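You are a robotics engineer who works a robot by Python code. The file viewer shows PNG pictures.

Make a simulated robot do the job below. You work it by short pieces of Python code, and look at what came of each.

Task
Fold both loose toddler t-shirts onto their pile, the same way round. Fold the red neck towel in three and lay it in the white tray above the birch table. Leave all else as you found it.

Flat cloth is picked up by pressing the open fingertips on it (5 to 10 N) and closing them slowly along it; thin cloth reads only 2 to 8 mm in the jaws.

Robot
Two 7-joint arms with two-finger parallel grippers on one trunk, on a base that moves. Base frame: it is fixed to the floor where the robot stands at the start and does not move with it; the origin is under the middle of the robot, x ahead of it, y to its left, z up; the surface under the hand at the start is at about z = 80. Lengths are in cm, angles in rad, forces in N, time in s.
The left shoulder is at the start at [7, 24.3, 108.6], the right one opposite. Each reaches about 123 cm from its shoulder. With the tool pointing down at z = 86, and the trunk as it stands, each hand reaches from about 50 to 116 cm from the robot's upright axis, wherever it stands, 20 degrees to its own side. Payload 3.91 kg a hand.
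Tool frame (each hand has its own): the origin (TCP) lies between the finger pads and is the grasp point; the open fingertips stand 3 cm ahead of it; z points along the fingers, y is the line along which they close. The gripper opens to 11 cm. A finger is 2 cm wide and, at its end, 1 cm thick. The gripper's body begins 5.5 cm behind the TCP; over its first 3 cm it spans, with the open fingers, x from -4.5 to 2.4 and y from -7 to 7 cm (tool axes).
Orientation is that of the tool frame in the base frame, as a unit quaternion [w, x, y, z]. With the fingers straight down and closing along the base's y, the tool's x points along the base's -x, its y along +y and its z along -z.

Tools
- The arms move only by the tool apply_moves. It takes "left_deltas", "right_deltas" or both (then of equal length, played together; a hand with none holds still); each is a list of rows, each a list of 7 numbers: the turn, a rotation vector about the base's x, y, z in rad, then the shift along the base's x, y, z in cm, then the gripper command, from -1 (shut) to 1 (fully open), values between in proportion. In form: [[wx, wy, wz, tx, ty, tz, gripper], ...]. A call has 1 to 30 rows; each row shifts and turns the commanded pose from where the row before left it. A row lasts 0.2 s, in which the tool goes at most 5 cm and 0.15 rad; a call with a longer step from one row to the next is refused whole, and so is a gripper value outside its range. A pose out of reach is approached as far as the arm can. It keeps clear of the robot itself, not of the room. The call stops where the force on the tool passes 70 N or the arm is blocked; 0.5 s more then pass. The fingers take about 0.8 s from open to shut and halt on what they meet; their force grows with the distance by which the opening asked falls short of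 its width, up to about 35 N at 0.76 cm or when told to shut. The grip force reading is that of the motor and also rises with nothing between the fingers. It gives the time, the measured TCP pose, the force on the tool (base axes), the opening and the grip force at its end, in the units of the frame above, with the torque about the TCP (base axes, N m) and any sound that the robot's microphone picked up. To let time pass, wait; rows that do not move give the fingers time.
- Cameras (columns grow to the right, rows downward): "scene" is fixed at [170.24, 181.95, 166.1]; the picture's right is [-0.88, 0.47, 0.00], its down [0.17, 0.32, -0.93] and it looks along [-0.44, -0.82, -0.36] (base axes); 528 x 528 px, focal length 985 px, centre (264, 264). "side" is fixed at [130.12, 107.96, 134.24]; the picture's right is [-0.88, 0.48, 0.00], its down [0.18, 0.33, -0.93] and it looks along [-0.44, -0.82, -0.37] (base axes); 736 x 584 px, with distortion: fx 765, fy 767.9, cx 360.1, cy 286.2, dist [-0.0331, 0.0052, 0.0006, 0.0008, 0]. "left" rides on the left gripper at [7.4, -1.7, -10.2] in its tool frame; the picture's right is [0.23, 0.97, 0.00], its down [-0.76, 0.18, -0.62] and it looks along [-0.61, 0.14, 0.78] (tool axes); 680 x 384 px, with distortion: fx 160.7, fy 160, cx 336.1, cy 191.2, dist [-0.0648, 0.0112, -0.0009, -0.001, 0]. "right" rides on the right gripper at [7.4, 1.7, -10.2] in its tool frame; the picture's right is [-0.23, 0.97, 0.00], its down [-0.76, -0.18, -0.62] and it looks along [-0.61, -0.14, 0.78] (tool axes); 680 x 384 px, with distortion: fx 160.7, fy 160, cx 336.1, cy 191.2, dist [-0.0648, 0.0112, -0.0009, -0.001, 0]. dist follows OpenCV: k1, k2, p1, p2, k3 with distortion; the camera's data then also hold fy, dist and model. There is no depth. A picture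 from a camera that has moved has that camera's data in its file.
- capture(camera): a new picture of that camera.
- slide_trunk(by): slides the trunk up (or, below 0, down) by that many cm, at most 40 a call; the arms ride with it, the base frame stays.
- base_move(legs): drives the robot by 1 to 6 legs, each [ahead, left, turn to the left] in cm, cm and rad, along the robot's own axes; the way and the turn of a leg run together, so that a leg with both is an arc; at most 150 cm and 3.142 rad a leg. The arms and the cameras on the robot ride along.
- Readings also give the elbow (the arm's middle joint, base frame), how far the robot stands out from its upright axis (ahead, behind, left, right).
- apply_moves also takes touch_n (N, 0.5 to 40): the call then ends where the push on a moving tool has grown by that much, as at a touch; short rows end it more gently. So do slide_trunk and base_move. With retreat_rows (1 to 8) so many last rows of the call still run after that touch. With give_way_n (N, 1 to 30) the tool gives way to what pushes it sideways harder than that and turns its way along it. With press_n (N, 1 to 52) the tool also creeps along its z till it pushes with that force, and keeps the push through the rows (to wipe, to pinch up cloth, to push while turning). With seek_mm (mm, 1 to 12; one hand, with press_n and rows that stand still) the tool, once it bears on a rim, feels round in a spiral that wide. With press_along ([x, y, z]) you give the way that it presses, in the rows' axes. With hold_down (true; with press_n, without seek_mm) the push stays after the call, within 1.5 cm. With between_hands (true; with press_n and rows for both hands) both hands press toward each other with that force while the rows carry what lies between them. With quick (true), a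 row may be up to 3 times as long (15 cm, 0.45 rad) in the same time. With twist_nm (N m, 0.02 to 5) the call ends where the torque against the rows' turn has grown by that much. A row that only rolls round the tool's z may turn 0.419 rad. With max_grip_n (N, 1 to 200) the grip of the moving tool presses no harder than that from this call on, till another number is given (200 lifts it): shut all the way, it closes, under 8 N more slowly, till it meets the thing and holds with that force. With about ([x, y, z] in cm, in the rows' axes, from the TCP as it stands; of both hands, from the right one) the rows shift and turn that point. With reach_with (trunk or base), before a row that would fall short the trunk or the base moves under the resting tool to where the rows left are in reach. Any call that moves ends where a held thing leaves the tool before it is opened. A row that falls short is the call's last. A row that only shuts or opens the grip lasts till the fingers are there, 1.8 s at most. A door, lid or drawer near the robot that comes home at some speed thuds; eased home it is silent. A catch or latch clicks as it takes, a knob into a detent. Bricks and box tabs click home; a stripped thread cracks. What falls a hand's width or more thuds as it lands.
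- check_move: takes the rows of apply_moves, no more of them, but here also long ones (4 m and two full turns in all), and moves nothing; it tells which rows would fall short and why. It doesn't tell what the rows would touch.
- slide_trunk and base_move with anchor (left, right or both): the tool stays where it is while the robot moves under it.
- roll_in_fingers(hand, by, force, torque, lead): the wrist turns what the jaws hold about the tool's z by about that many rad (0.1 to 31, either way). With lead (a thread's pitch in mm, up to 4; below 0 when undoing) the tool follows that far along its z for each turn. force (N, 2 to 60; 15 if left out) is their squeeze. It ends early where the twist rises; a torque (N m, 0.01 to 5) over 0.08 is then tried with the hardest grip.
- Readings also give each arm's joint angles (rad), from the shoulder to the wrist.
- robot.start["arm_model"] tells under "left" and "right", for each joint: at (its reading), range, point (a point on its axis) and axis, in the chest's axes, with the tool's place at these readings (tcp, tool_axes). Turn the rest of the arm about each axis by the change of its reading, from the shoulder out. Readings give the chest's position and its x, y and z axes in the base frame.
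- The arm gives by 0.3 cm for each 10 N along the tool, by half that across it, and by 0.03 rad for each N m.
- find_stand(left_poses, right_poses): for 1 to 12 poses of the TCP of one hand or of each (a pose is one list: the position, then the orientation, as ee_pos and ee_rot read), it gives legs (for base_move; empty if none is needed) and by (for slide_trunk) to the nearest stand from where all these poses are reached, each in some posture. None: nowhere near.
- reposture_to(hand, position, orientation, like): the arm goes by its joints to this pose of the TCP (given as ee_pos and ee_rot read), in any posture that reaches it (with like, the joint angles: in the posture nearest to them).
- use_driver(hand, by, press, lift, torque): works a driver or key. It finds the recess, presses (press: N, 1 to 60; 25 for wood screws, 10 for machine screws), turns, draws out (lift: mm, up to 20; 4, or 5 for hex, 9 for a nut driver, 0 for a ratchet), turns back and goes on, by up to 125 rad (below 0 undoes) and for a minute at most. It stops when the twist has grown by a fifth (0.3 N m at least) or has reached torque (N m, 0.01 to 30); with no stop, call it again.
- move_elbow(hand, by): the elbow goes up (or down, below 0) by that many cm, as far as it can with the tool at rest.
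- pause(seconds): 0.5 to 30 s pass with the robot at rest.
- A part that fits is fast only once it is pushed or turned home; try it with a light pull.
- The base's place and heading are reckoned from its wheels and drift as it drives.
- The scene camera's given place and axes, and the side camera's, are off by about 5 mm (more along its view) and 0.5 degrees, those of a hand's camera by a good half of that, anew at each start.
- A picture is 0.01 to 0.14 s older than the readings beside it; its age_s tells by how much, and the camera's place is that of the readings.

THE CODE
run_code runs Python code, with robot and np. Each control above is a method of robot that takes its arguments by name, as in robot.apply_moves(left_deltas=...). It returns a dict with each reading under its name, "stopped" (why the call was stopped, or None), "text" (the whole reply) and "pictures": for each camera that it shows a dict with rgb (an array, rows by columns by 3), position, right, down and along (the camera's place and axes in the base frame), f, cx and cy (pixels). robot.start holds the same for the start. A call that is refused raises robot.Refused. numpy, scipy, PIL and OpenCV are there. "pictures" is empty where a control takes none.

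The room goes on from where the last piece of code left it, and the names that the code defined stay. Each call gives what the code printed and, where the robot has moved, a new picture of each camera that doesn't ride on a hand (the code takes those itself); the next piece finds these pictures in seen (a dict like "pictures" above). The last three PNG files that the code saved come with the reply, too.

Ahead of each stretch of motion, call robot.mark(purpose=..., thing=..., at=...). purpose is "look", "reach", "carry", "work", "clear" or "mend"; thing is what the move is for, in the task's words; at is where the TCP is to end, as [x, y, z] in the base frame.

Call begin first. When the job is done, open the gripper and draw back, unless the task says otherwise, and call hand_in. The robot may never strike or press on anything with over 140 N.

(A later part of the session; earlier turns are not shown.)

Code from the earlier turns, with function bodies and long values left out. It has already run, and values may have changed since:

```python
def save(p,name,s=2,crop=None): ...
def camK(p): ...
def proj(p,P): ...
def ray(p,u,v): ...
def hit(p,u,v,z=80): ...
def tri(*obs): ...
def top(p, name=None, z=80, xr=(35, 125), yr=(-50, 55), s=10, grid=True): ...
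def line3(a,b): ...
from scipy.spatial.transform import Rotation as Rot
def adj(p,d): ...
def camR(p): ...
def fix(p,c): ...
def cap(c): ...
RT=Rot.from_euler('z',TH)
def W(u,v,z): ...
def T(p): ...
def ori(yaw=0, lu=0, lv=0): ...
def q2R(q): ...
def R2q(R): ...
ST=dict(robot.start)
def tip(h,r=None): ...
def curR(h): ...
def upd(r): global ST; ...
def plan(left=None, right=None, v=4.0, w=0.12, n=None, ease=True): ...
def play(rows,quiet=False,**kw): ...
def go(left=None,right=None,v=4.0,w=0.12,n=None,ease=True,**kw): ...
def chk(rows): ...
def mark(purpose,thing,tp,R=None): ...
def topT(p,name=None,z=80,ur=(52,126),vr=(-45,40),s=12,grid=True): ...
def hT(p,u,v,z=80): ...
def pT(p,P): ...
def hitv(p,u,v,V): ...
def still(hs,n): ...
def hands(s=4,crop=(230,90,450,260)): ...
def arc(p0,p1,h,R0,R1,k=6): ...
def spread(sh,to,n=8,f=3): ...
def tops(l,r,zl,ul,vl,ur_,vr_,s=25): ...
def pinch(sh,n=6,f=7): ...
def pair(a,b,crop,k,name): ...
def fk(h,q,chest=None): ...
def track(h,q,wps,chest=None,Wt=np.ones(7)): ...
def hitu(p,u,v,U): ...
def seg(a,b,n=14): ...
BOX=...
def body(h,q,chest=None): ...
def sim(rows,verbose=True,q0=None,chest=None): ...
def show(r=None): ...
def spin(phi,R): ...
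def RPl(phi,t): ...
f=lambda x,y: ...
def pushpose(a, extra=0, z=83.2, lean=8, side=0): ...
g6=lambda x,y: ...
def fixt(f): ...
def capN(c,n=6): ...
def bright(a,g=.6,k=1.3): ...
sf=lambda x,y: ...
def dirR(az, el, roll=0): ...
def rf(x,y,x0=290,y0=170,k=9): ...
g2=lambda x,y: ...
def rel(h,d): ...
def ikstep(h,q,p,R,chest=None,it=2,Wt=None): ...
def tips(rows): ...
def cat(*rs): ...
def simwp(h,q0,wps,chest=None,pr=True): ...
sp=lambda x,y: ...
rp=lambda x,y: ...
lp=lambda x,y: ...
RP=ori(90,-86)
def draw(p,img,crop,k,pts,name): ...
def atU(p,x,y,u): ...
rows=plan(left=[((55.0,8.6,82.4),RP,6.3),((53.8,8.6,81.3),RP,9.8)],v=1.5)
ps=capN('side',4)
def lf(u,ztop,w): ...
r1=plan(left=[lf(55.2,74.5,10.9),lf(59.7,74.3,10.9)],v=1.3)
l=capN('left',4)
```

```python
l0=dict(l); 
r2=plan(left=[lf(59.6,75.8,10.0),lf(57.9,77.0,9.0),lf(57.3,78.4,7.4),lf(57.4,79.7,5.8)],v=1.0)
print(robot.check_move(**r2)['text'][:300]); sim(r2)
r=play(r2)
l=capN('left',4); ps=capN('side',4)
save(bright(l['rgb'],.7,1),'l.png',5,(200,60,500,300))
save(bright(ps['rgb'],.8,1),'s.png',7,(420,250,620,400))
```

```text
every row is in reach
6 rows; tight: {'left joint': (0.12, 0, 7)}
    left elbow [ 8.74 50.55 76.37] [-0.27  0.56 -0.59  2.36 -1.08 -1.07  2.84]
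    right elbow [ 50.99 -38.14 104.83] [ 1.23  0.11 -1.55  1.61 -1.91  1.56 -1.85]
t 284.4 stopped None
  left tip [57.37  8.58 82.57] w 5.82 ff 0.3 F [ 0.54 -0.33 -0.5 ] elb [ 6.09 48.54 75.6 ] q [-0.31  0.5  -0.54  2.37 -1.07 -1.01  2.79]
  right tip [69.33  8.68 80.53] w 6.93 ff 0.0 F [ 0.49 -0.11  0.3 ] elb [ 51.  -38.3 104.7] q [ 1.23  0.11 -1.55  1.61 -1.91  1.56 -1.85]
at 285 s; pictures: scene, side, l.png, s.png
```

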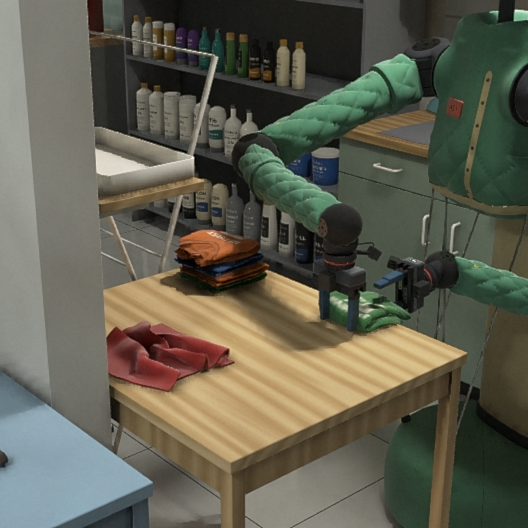

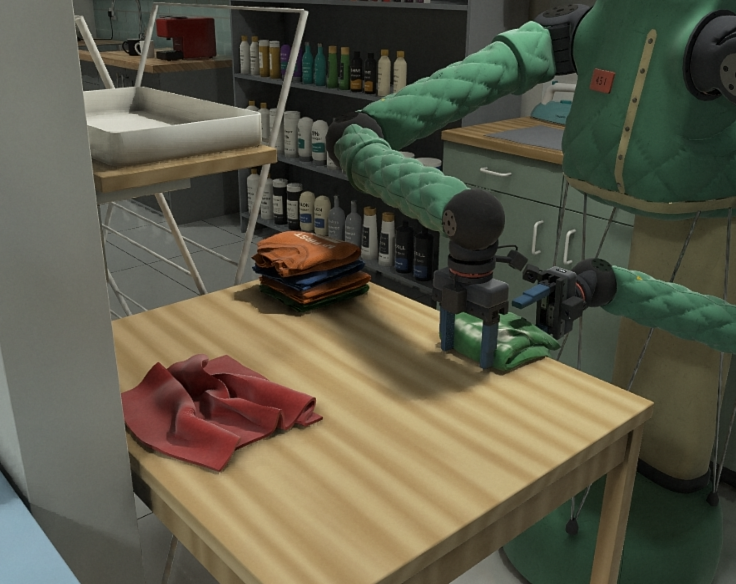

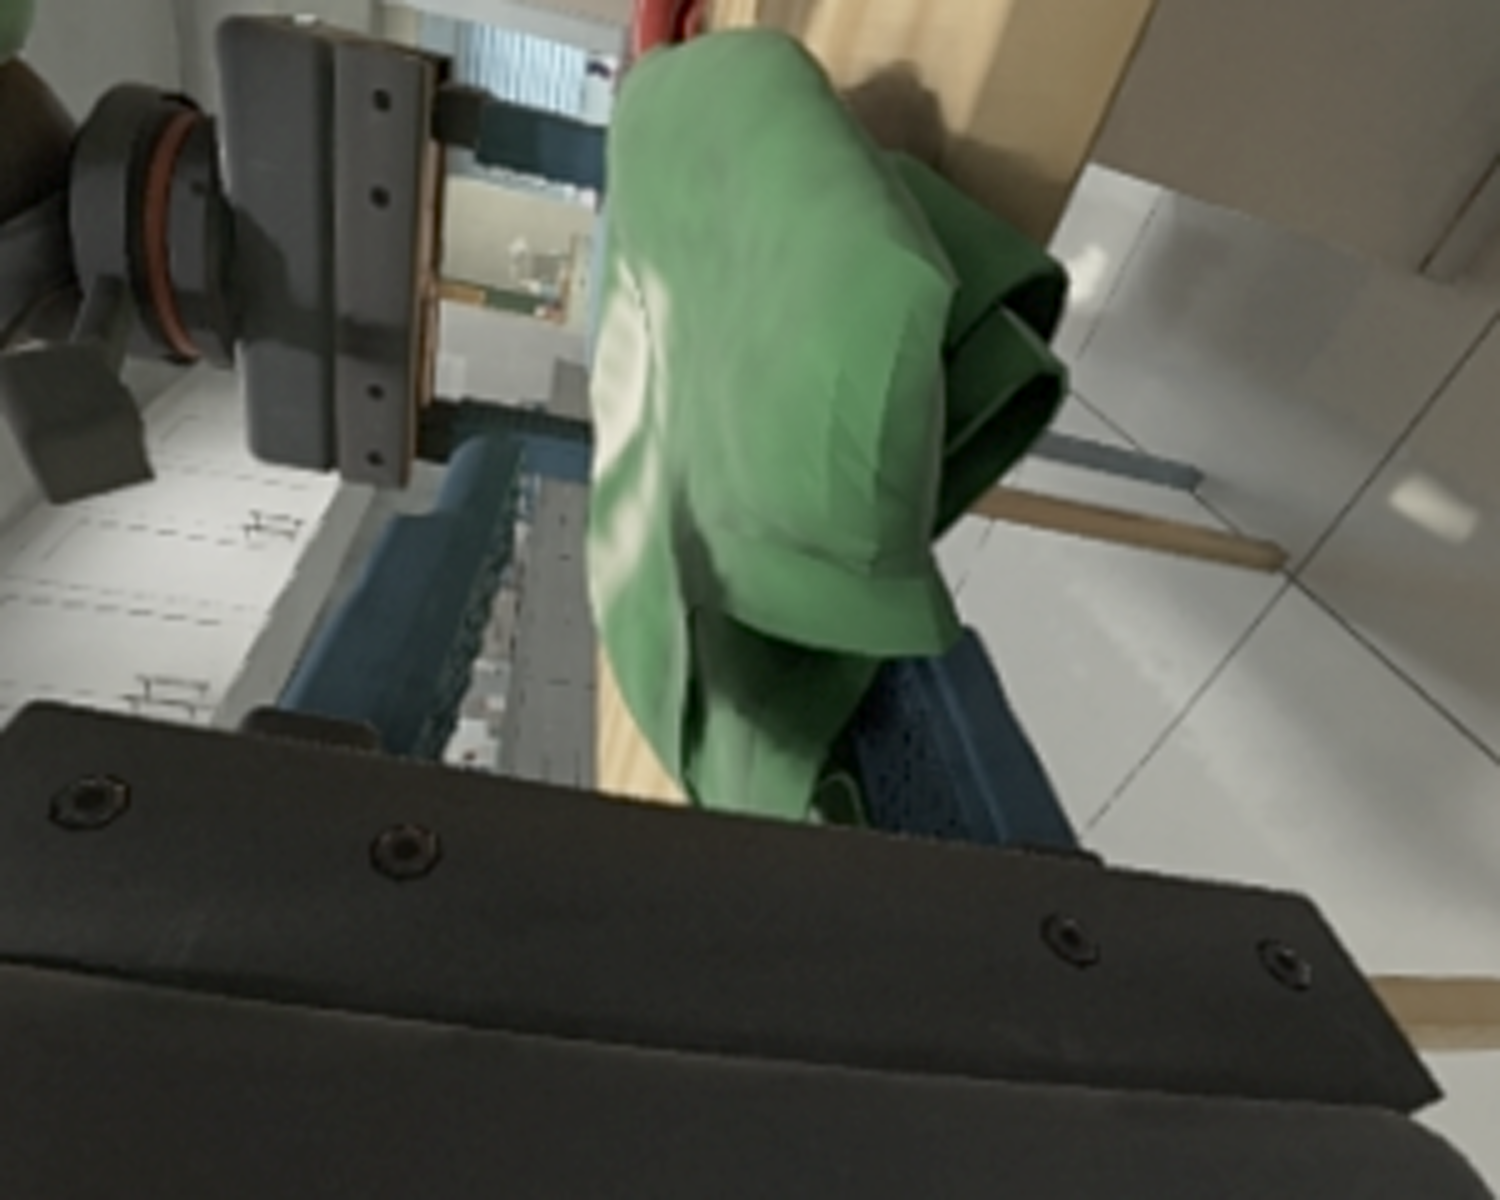

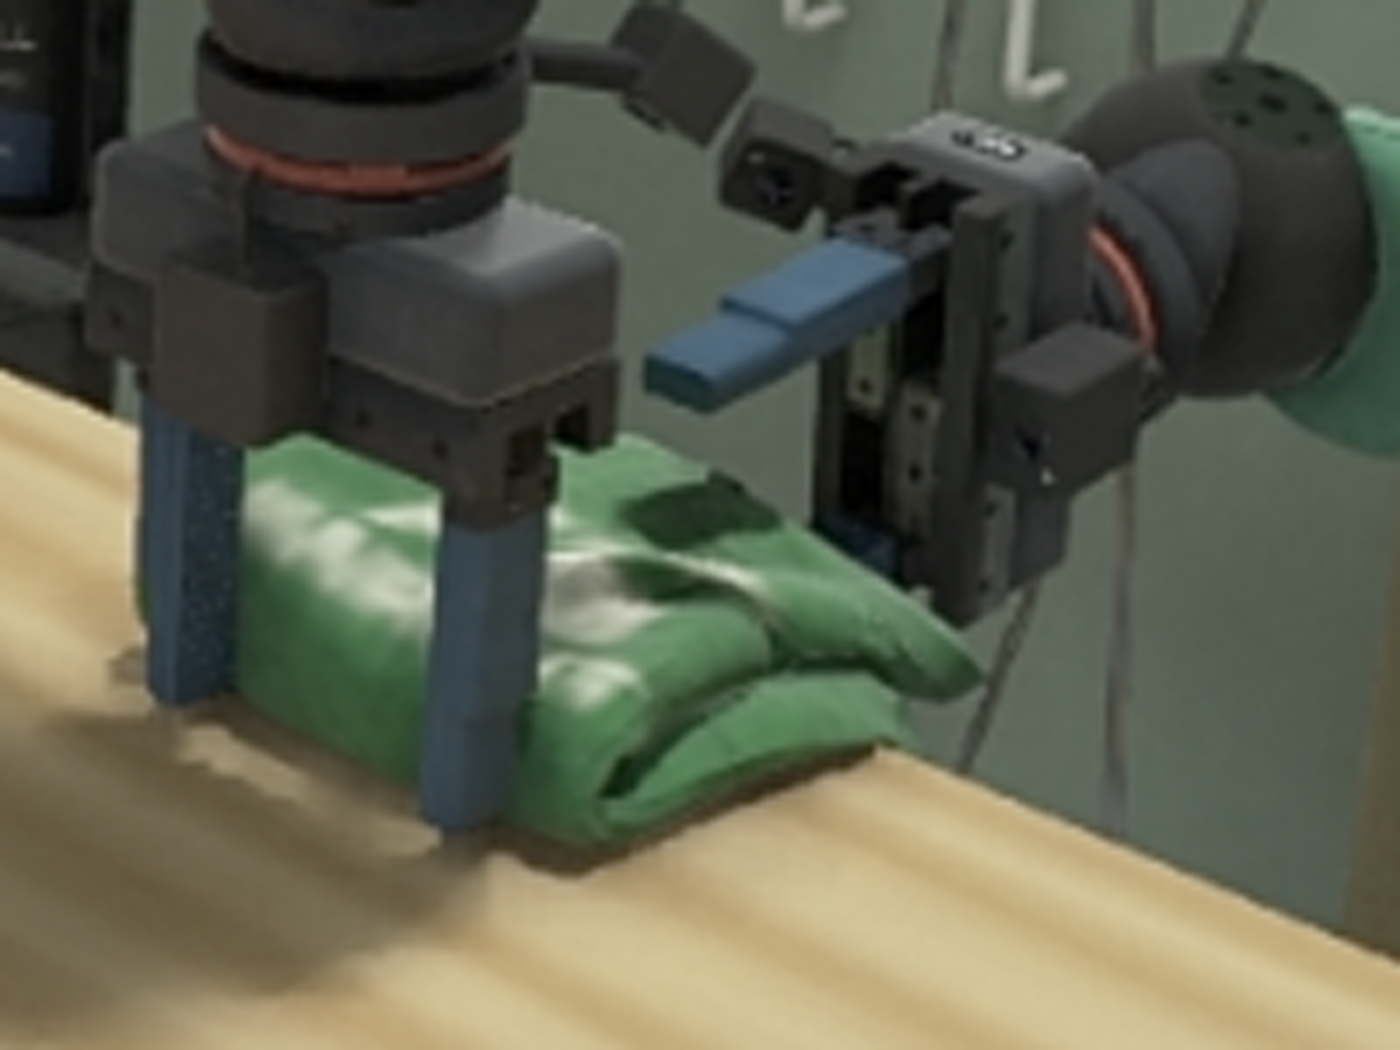

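```python
for nm,(X,Y) in dict(c1=(1065,280),c2=(1065,380),h1=(935,540),h2=(945,450),h3=(945,350),lh=(850,780),collar=(955,650)).items():
    x,y=200+X/5,60+Y/5
    print(nm,[tuple(map(float,atU(l,x,y,u))) for u in (52,54,55,56,57)])
R=RT.inv()*curR('left');tp=tip('left')
pts=[(tp+R.apply([1,2.9,-k]),(0,255,255)) for k in range(7)]+[(tp+R.apply([1,-2.9,-k]),(255,0,255)) for k in range(7)]
print(pts[0],pts[7])
draw(l,bright(l['rgb'],.5,1),(320,100,440,230),11,pts,'l.png')
```

```text
c1 [(52.0, 2.5, 80.9), (54.0, 2.7, 79.7), (55.0, 2.9, 79.1), (56.0, 3.0, 78.5), (57.0, 3.1, 77.9)]
c2 [(52.0, 3.3, 80.4), (54.0, 3.8, 79.1), (55.0, 4.0, 78.4), (56.0, 4.3, 77.8), (57.0, 4.5, 77.1)]
h1 [(52.0, 5.2, 81.0), (54.0, 6.2, 79.8), (55.0, 6.8, 79.2), (56.0, 7.3, 78.6), (57.0, 7.8, 78.0)]
h2 [(52.0, 4.2, 81.3), (54.0, 5.0, 80.2), (55.0, 5.3, 79.7), (56.0, 5.7, 79.1), (57.0, 6.1, 78.6)]
h3 [(52.0, 3.3, 81.7), (54.0, 3.8, 80.8), (55.0, 4.0, 80.3), (56.0, 4.3, 79.8), (57.0, 4.5, 79.3)]
lh [(52.0, 9.0, 80.5), (54.0, 11.1, 79.2), (55.0, 12.1, 78.5), (56.0, 13.2, 77.9), (57.0, 14.2, 77.2)]
collar [(52.0, 6.6, 80.0), (54.0, 8.0, 78.6), (55.0, 8.7, 77.9), (56.0, 9.4, 77.2), (57.0, 10.1, 76.5)]
(array([57.14,  7.58, 79.68]), (0, 255, 255)) (array([57.59,  7.58, 85.46]), (255, 0, 255))
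at 285 s; pictures: l.png
```

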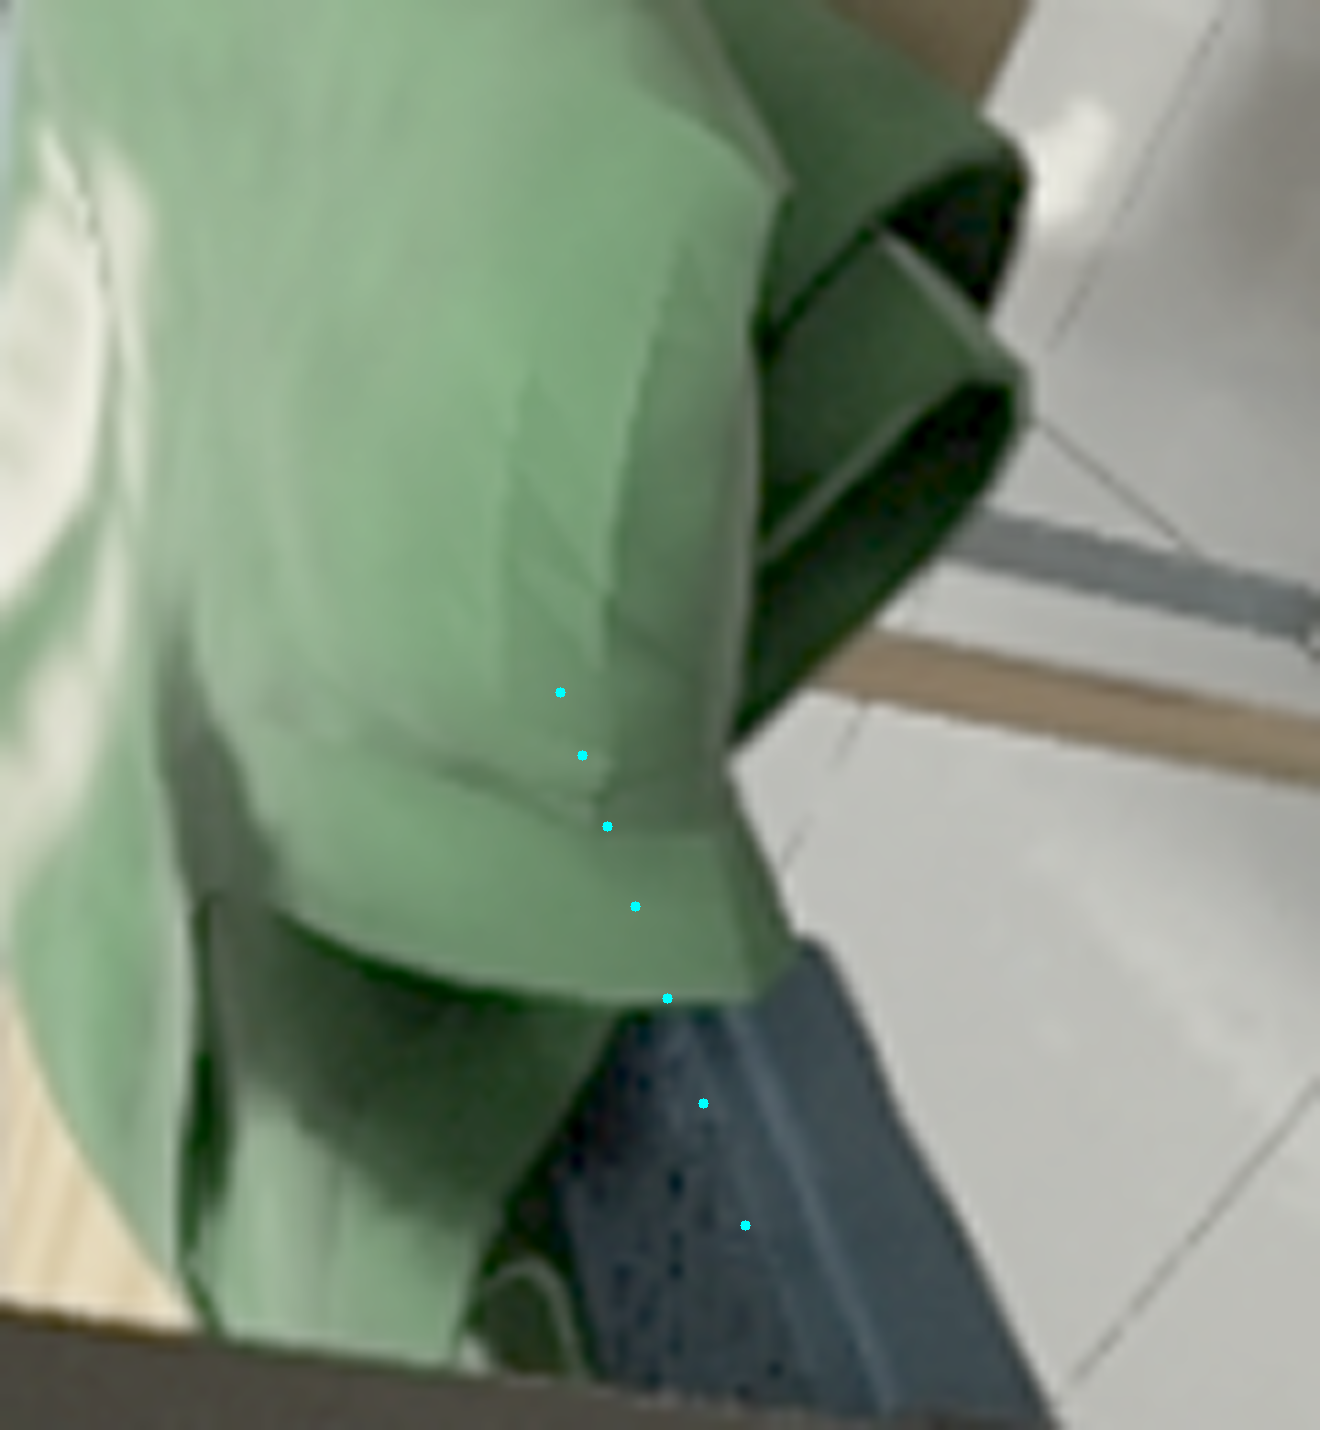

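```python
mark('reach','green t-shirt',(57.5,8.6,80.6),RP)
rows=plan(left=[((57.5,8.6,80.7),RP,1.0)],v=.55,ease=False,n=4)
rows['left_deltas']+= [[0,0,0,0,0,0,-1]]*2
play(rows)
l=capN('left',3); ps=capN('side',3)
save(bright(l['rgb'],.7,1),'l.png',4,(200,60,500,300))
save(bright(ps['rgb'],.8,1),'s.png',6,(420,250,620,400))
print(BOX)
```

```text
t 286.6 stopped None
  left tip [57.52  8.63 80.74] w 0.75 ff 25.4 F [ 0.2  -0.04  0.  ] elb [ 5.82 48.7  75.7 ] q [-0.32  0.5  -0.54  2.33 -1.12 -0.99  2.85]
  right tip [69.32  8.69 80.54] w 6.93 ff 0.1 F [-0.1   0.02  0.3 ] elb [ 51.  -38.3 104.7] q [ 1.23  0.11 -1.55  1.61 -1.91  1.56 -1.85]
{'shelf': ((97, -39, 112.4), (121, 0.5, 118.8)), 'wall': ((121.3, -60, 0), (135, 14, 250)), 'pile': ((62.5, -36.5, 80), (80, -21, 89)), 'table': ((58.5, -40.3, 70), (120.5, 34.4, 80)), 'bracket': ((103, -39, 110), (121, 0.5, 112.6))}
at 287 s; pictures: scene, side, l.png, s.png
```

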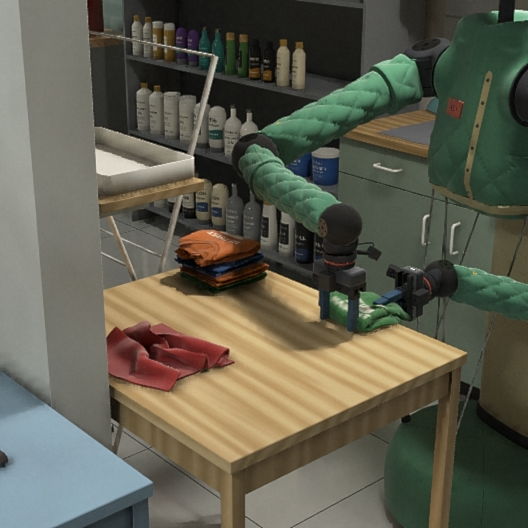

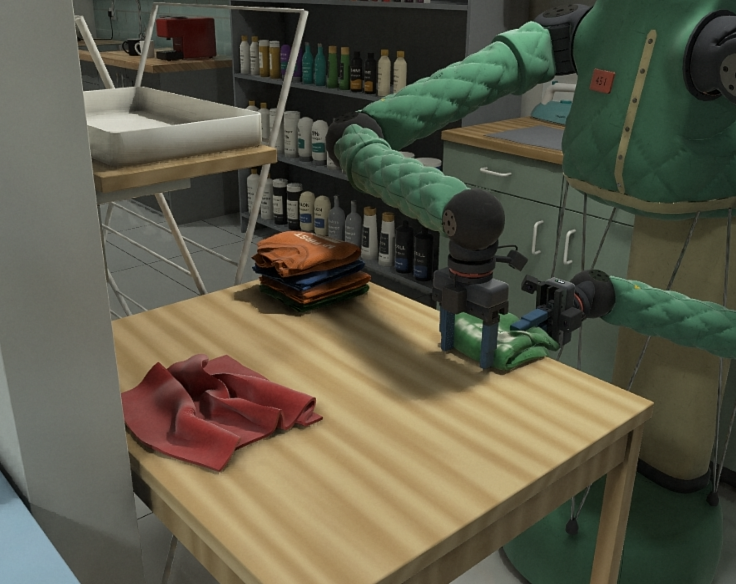

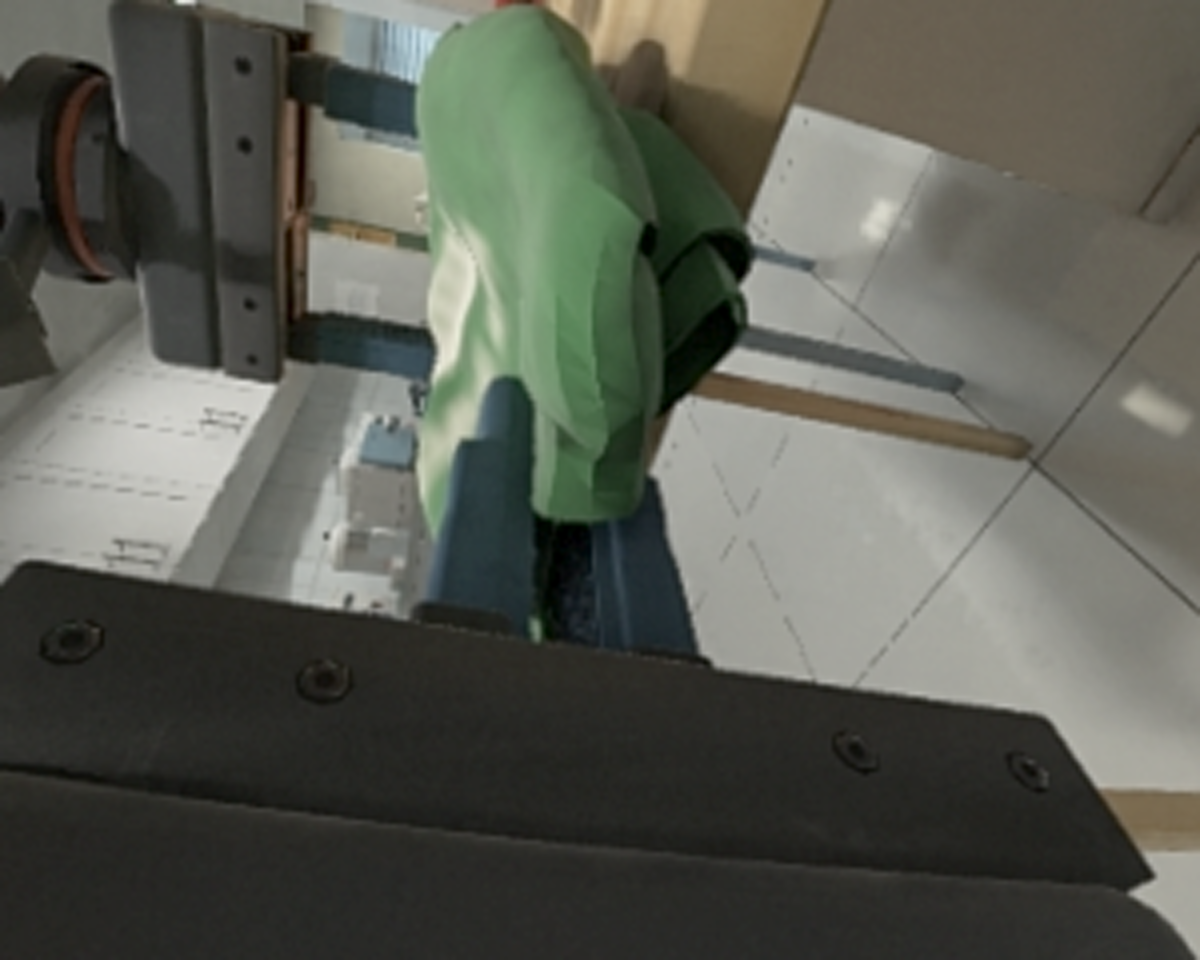

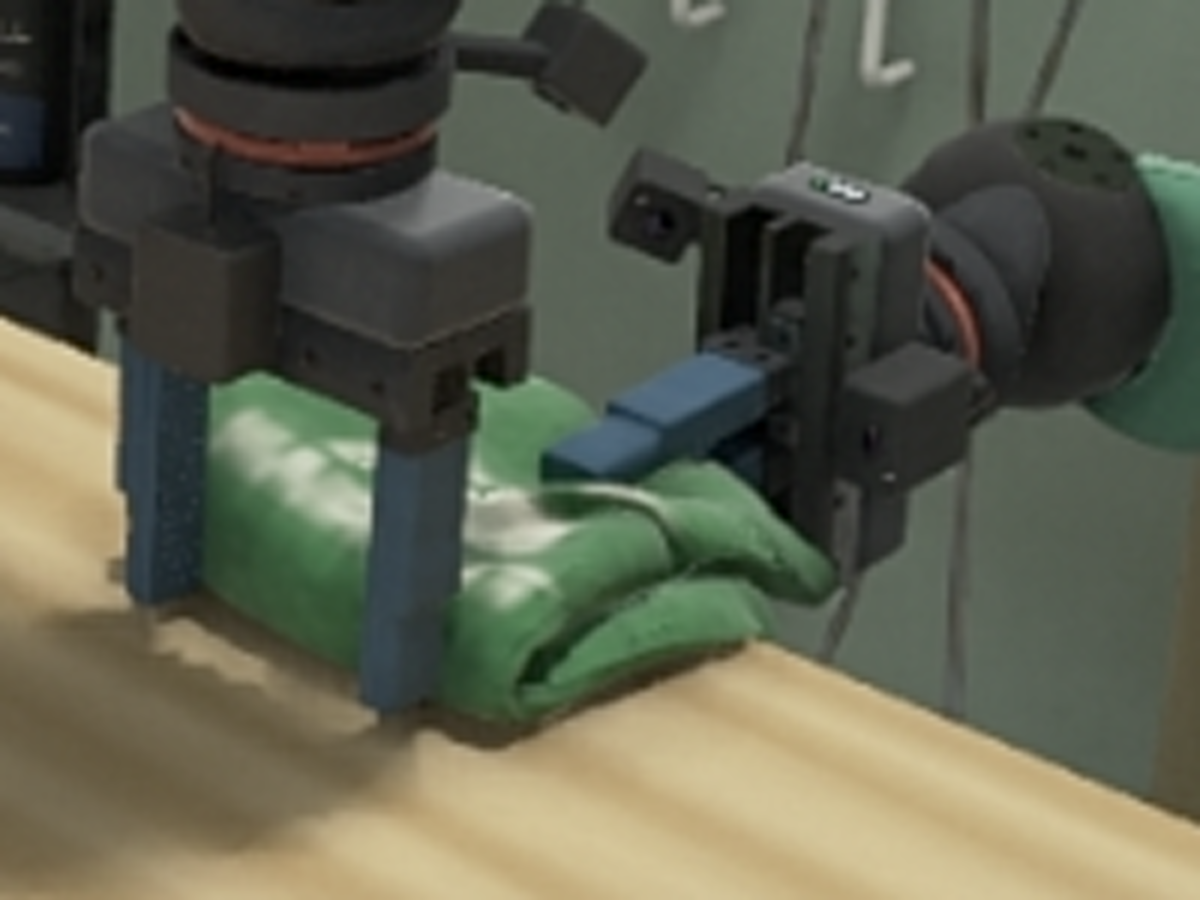

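```python
print(ST.get('chest_position'), [k for k in ST])
Lw=[((57.5,8.6,80.9),RP,0),((58,8.4,83),RPl(0,83),0),((61,8,89),RPl(0,77),0),((66,7,95),RPl(-15,70),0)]
Rw=[((71,7,87),ori(0),5),((68,-5,93),ori(0),4),((58,-17,94),ori(0),3),((51,-27,93),ori(0),3)]
rows=plan(left=Lw,right=Rw,v=3.5)
print(robot.check_move(**rows)['text'][:300]); q=sim(rows)
wps=[((72,0,99.5),RPl(-55,64)),((72,-12,100),RPl(-95,62)),((70,-23,100.3),RPl(-140,62)),((67.8,-29,99.3),RPl(-180,64)),((71.3,-29,95.2),RPl(-180,62)),((75,-29,91.5),RPl(-180,58)),((81,-25,92.5),RPl(-140,58)),((84,-15,98),RPl(-100,36))]
simwp('left',q['left'],wps)
```

```text
None ['stopped', 'text', 'clock', 'left_ee_pos', 'left_ee_rot', 'left_contact_force', 'left_ft_torque', 'left_grip_width', 'left_finger_force', 'left_joint angles', 'left_elbow', 'right_ee_pos', 'right_ee_rot', 'right_contact_force', 'right_ft_torque', 'right_grip_width', 'right_finger_force', 'right_joint angles', 'right_elbow', 'trunk travel left (down, up)', 'robot x, y, heading', 'stands out', 'chest position', 'chest axes', 'pictures', 'arm_model', "left joints allow a turn about the tool's z of", "right joints allow a turn about the tool's z of", 'left_mean force', 'right_mean force']
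every row is in reach
15 rows; tight: {'left joint': (0.01, 13, 4), 'right joint': (0.21, 14, 4), 'right rack': (6.1, 5, 'fore')}
    left elbow [25.2  51.18 78.56] [ 0.07  0.64 -0.43  2.5  -0.14 -1.24  2.34]
    right elbow [ 27.6  -71.49 112.8 ] [ 1.28  0.89 -1.41  2.3  -1.75  1.64 -1.97]
left [72.   0.  99.5] q [ 0.49  0.92 -0.59  2.27  0.85 -0.83  1.85] elb [40. 59. 93.] {'joint': (0.02, 4)}
left [ 72. -12. 100.] q [ 0.79  0.73 -0.8   1.95  1.67 -0.98  0.96] elb [50. 49. 95.] {}
left [ 70.  -23.  100.3] q [ 0.99  0.38 -0.91  1.51  2.03 -1.56  0.38] elb [59. 30. 96.] {}
left [ 67.8 -29.   99.3] q [ 1.41  0.16 -1.58  1.11  2.5  -1.88 -0.27] elb [ 65.  15. 114.] {'joint': (0.13, 6), 'shelf': (3.74, 'wrist')}
left [ 71.3 -29.   95.2] q [ 1.46  0.11 -1.73  0.97  2.54 -1.88 -0.43] elb [ 65.  13. 116.] {'joint': (0.13, 6), 'shelf': (3.3, 'wrist'), 'pile': (4.72, 'body')}
left [ 75.  -29.   91.5] q [ 1.47  0.04 -1.86  0.82  2.54 -1.88 -0.56] elb [ 64.   9. 116.] {'joint': (0.13, 6), 'shelf': (3.37, 'wrist'), 'pile': (4.67, 'body')}
left [ 81.  -25.   92.5] q [ 1.48  0.34 -1.8   1.11  2.67 -1.33 -0.17] elb [ 66.  25. 117.] {'joint': (0.17, 6), 'shelf': (2.41, 'wrist'), 'bracket': (3.53, 'wrist')}
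left [ 84. -15.  98.] q [ 1.87  0.56 -2.15  1.58  2.4  -0.71  0.59] elb [ 63.  38. 135.] {'joint': (0.21, 5), 'shelf': (0.08, 'wrist'), 'bracket': (3.64, 'wrist')}
at 287 s; pictures: scene, side
```

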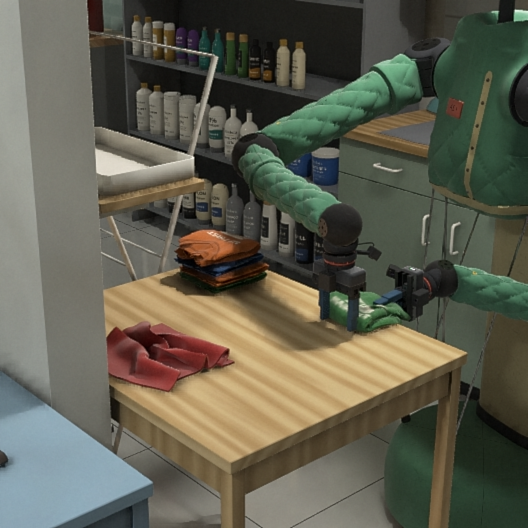

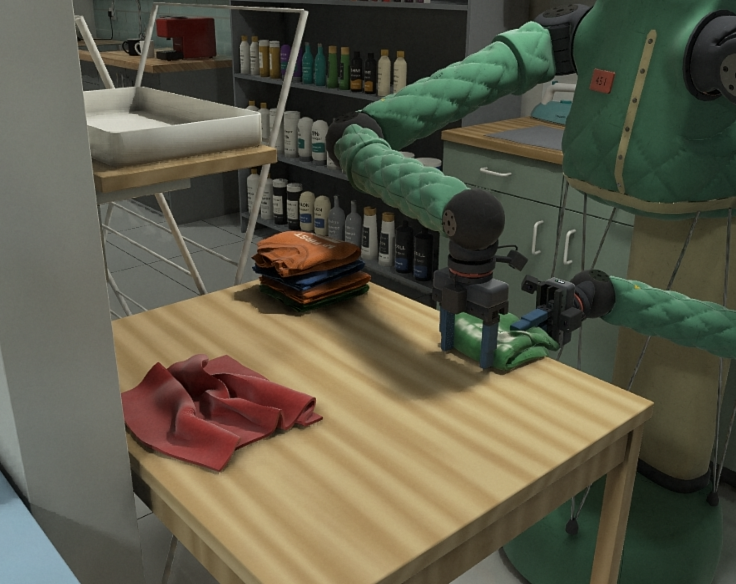

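```python
Lw=[((57.5,8.6,80.9),RP,0),((58.5,8.4,83),RPl(0,83),0),((63,8,89),RPl(-3,77),0),((69,5.5,96),RPl(-22,69),0)]
Rw=[((71,7,87),ori(0),5),((68,-5,93),ori(0),4),((59,-17,94),ori(0),3),((52,-27,93),ori(0),3)]
rows=plan(left=Lw,right=Rw,v=3.2)
print(robot.check_move(**rows)['text'][:300]); q=sim(rows)
mark('carry','green t-shirt',(75,-29,91.5),RPl(-180,58))
r=play(rows); print([k for k in ST if 'lean' in k])
l=capN('left',3); ps=capN('side',3)
save(bright(l['rgb'],.7,1),'l.png',3,(150,0,550,384))
save(bright(ps['rgb'],.8,1),'s.png',4,(330,150,630,400))
```

```text
every row is in reach
16 rows; tight: {'left joint': (0.05, 13, 4), 'right joint': (0.23, 15, 4), 'right rack': (6.18, 6, 'fore')}
    left elbow [29.84 53.62 82.01] [ 0.17  0.72 -0.45  2.45  0.03 -1.16  2.32]
    right elbow [ 28.07 -71.22 112.79] [ 1.29  0.88 -1.41  2.28 -1.75  1.64 -1.98]
t 291.3 stopped None
  left tip [69.01  5.4  96.03] w 0.75 ff 25.1 F [ 0.15 -0.24 -0.5 ] elb [29.9  53.79 82.3 ] q [ 0.17  0.73 -0.46  2.45  0.03 -1.16  2.33]
  right tip [ 51.99 -27.02  92.94] w 3.12 ff 0.1 F [-0.05  0.22  0.1 ] elb [ 28.39 -71.27 112.7 ] q [ 1.29  0.87 -1.42  2.28 -1.76  1.64 -1.97]
[]
at 291 s; pictures: scene, side, l.png, s.png
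```

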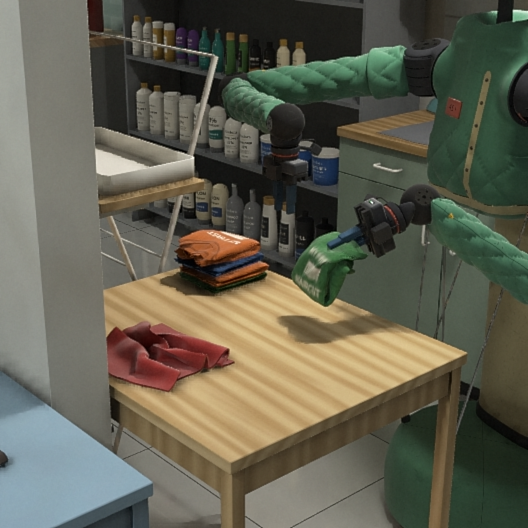

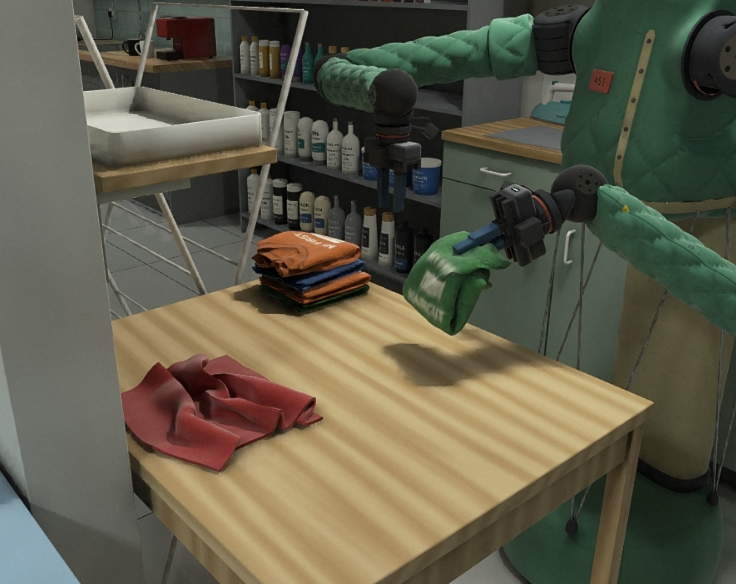

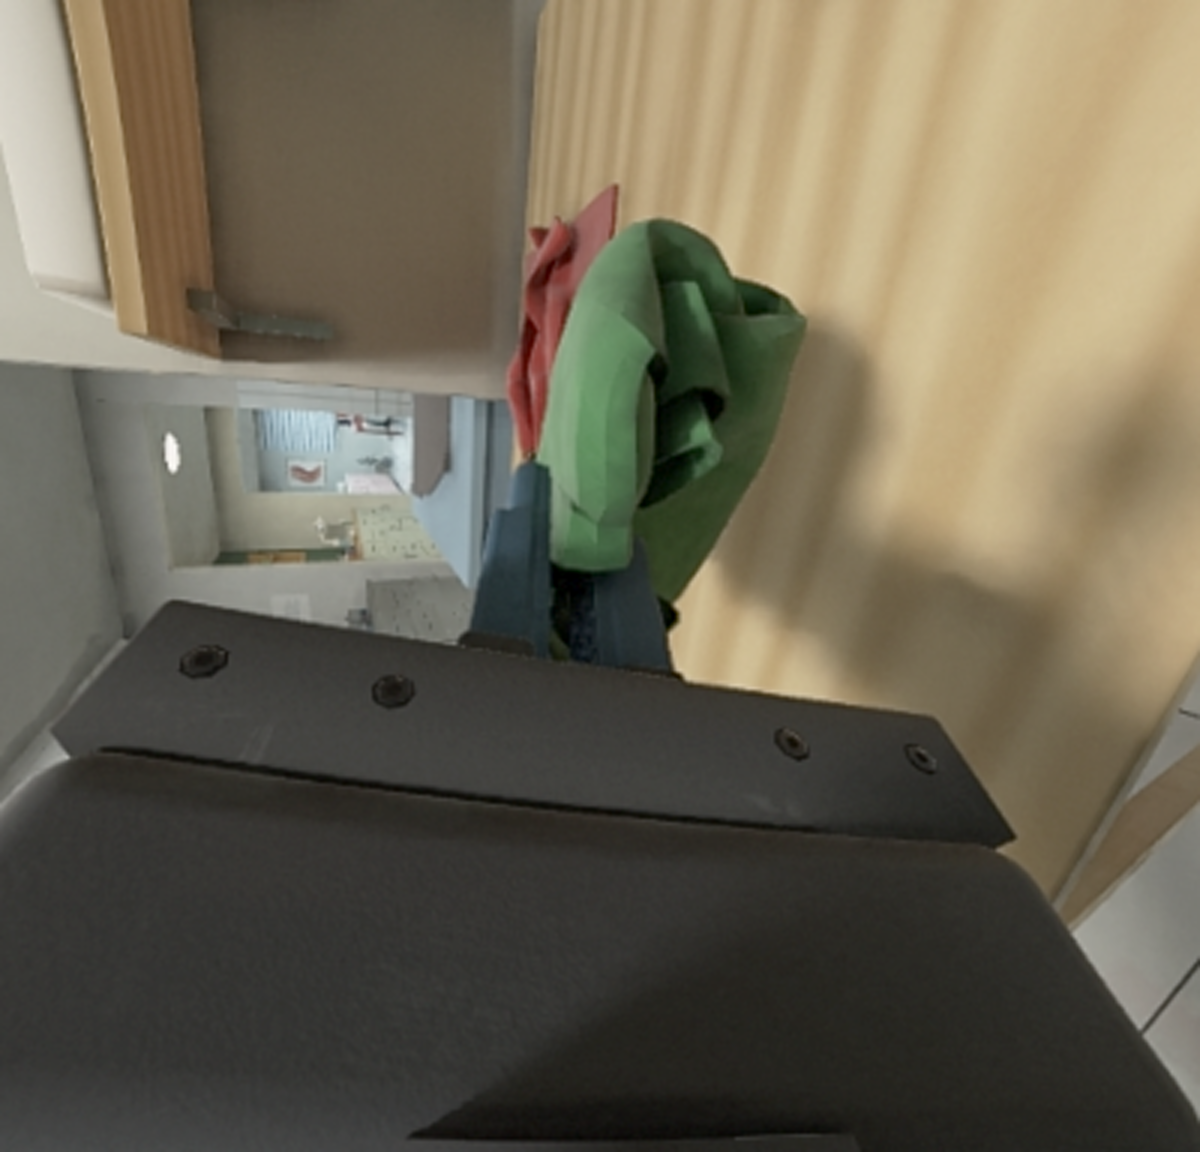

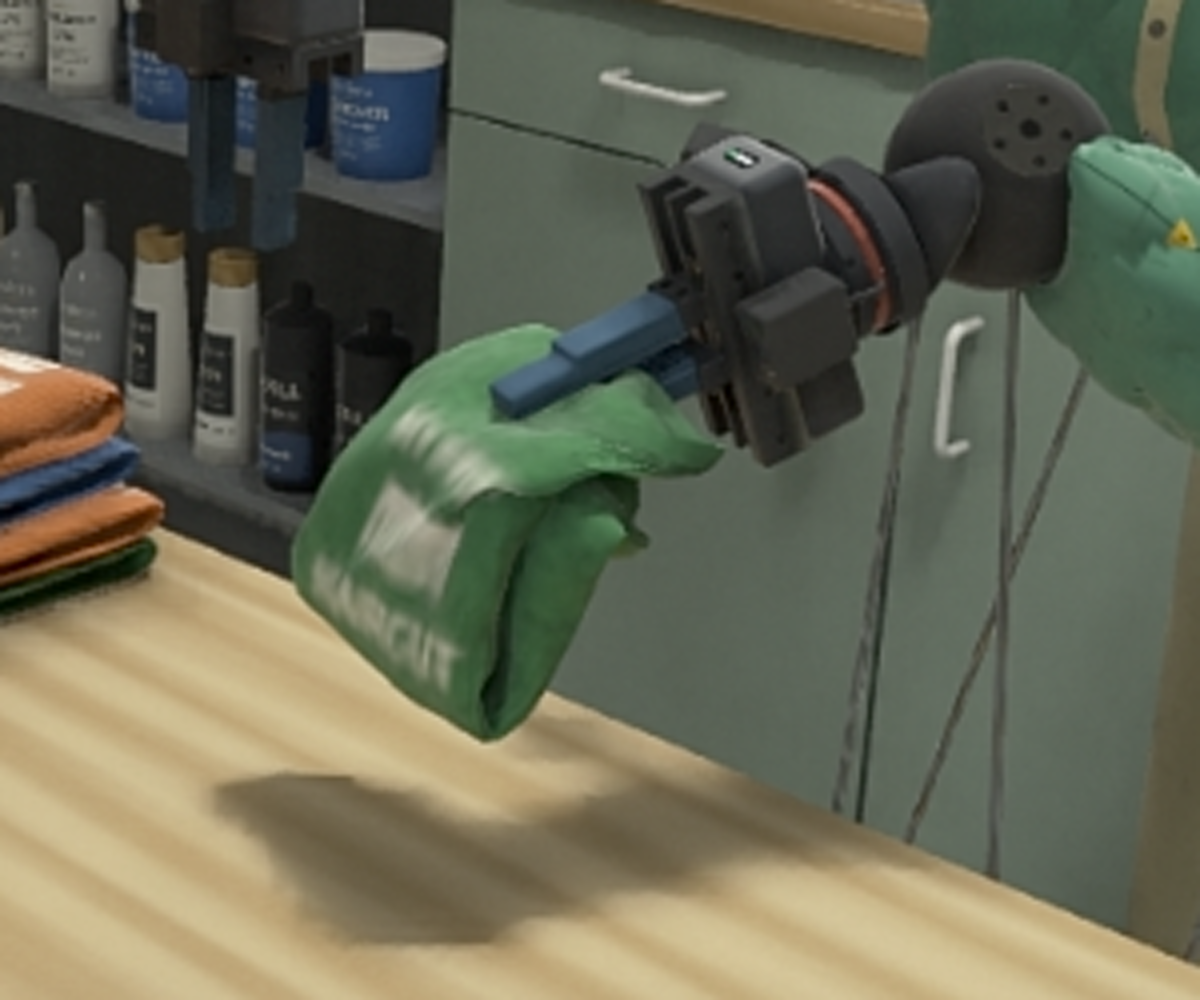

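```python
X,e=tri((ps,330+305/4,150+595/4),(l,150+803/3,318/3));print(T(X),e)
X2,e=tri((ps,330+488/4,150+740/4),(l,150+675/3,622/3));print(T(X2),e)
Z=Rot.from_euler('z',22,degrees=True)
print(Z.apply(T(X)-tip('left')),Z.apply(T(X2)-tip('left')))
# pile
for (x,y) in [(256,252),(262,245),(288,232),(325,236),(360,248),(358,262),(285,275),(368,290),(303,310),(261,292)]:
    print((x,y),hT(ps,x,y,88),hT(ps,x,y,80))
save(bright(ps['rgb'],.8,1),'s.png',10,(230,200,400,330))
```

```text
[70.77 -2.12 86.21] [0.9470501672909589, 0.947050167290946]
[74.7  11.89 86.51] [1.1343872233577832, 1.134387223357775]
[ 4.45 -6.32 -9.82] [ 2.85  8.14 -9.52]
(256, 252) [ 79.09 -33.75  88.  ] [ 66.7  -52.95  80.  ]
(262, 245) [ 76.06 -36.3   88.  ] [ 63.15 -55.94  80.  ]
(288, 232) [ 67.75 -39.56  88.  ] [ 53.4  -59.77  80.  ]
(325, 236) [ 63.72 -33.01  88.  ] [ 48.67 -52.08  80.  ]
(360, 248) [ 63.12 -23.39  88.  ] [ 47.97 -40.81  80.  ]
(358, 262) [ 68.27 -17.98  88.  ] [ 54.01 -34.45  80.  ]
(285, 275) [ 81.78 -21.01  88.  ] [ 69.86 -38.01  80.  ]
(368, 290) [75.47 -7.17 88.  ] [ 62.45 -21.78  80.  ]
(303, 310) [88.18 -7.49 88.  ] [ 77.37 -22.15  80.  ]
(261, 292) [ 89.05 -17.38  88.  ] [ 78.38 -33.75  80.  ]
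at 291 s; pictures: s.png
```

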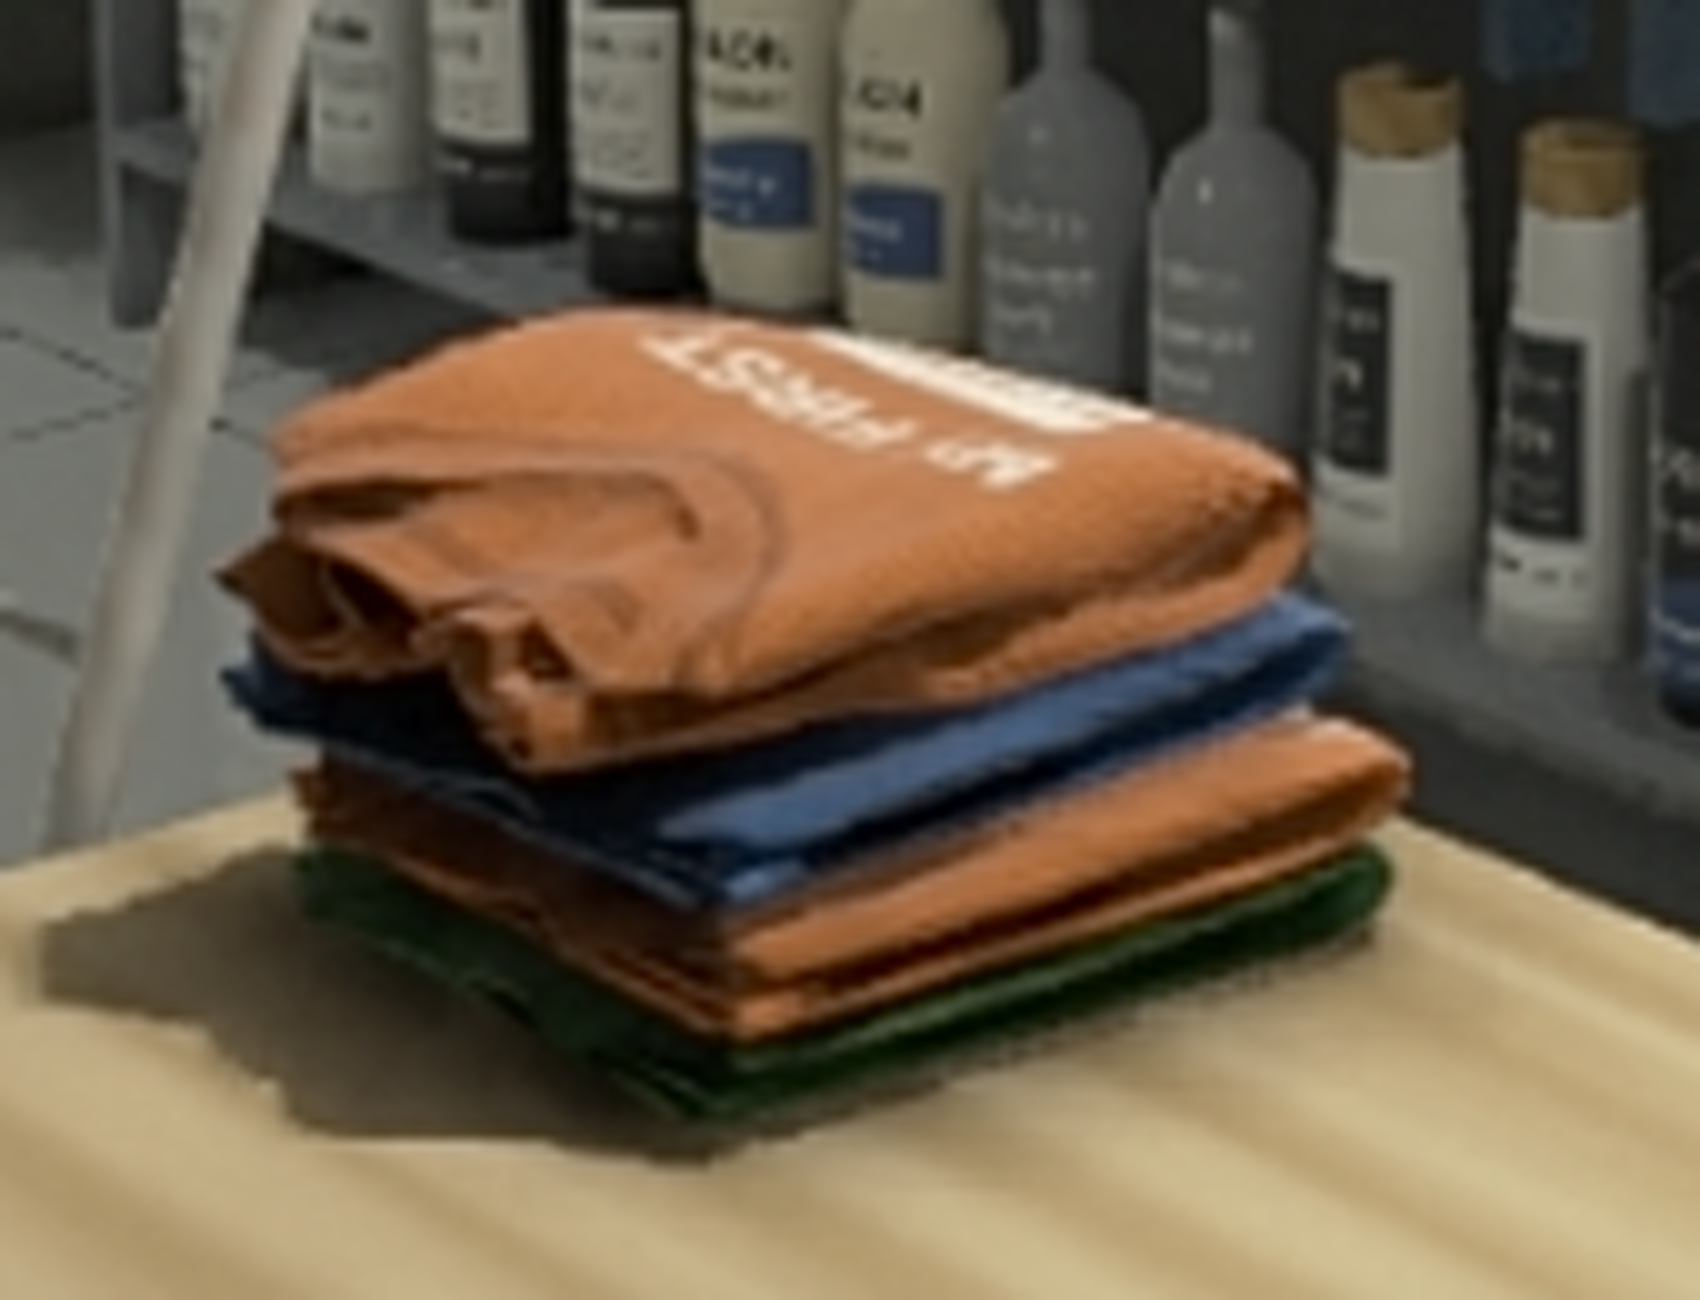

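```python
pr=capN('right',4)
save(bright(pr['rgb'],.8,1),'r.png',3)
print(T(pr['position']))
pl=capN('left',4); save(bright(pl['rgb'],.8,1),'l.png',2)
```

```text
[ 44.69 -25.34 106.06]
at 291 s; pictures: l.png
```

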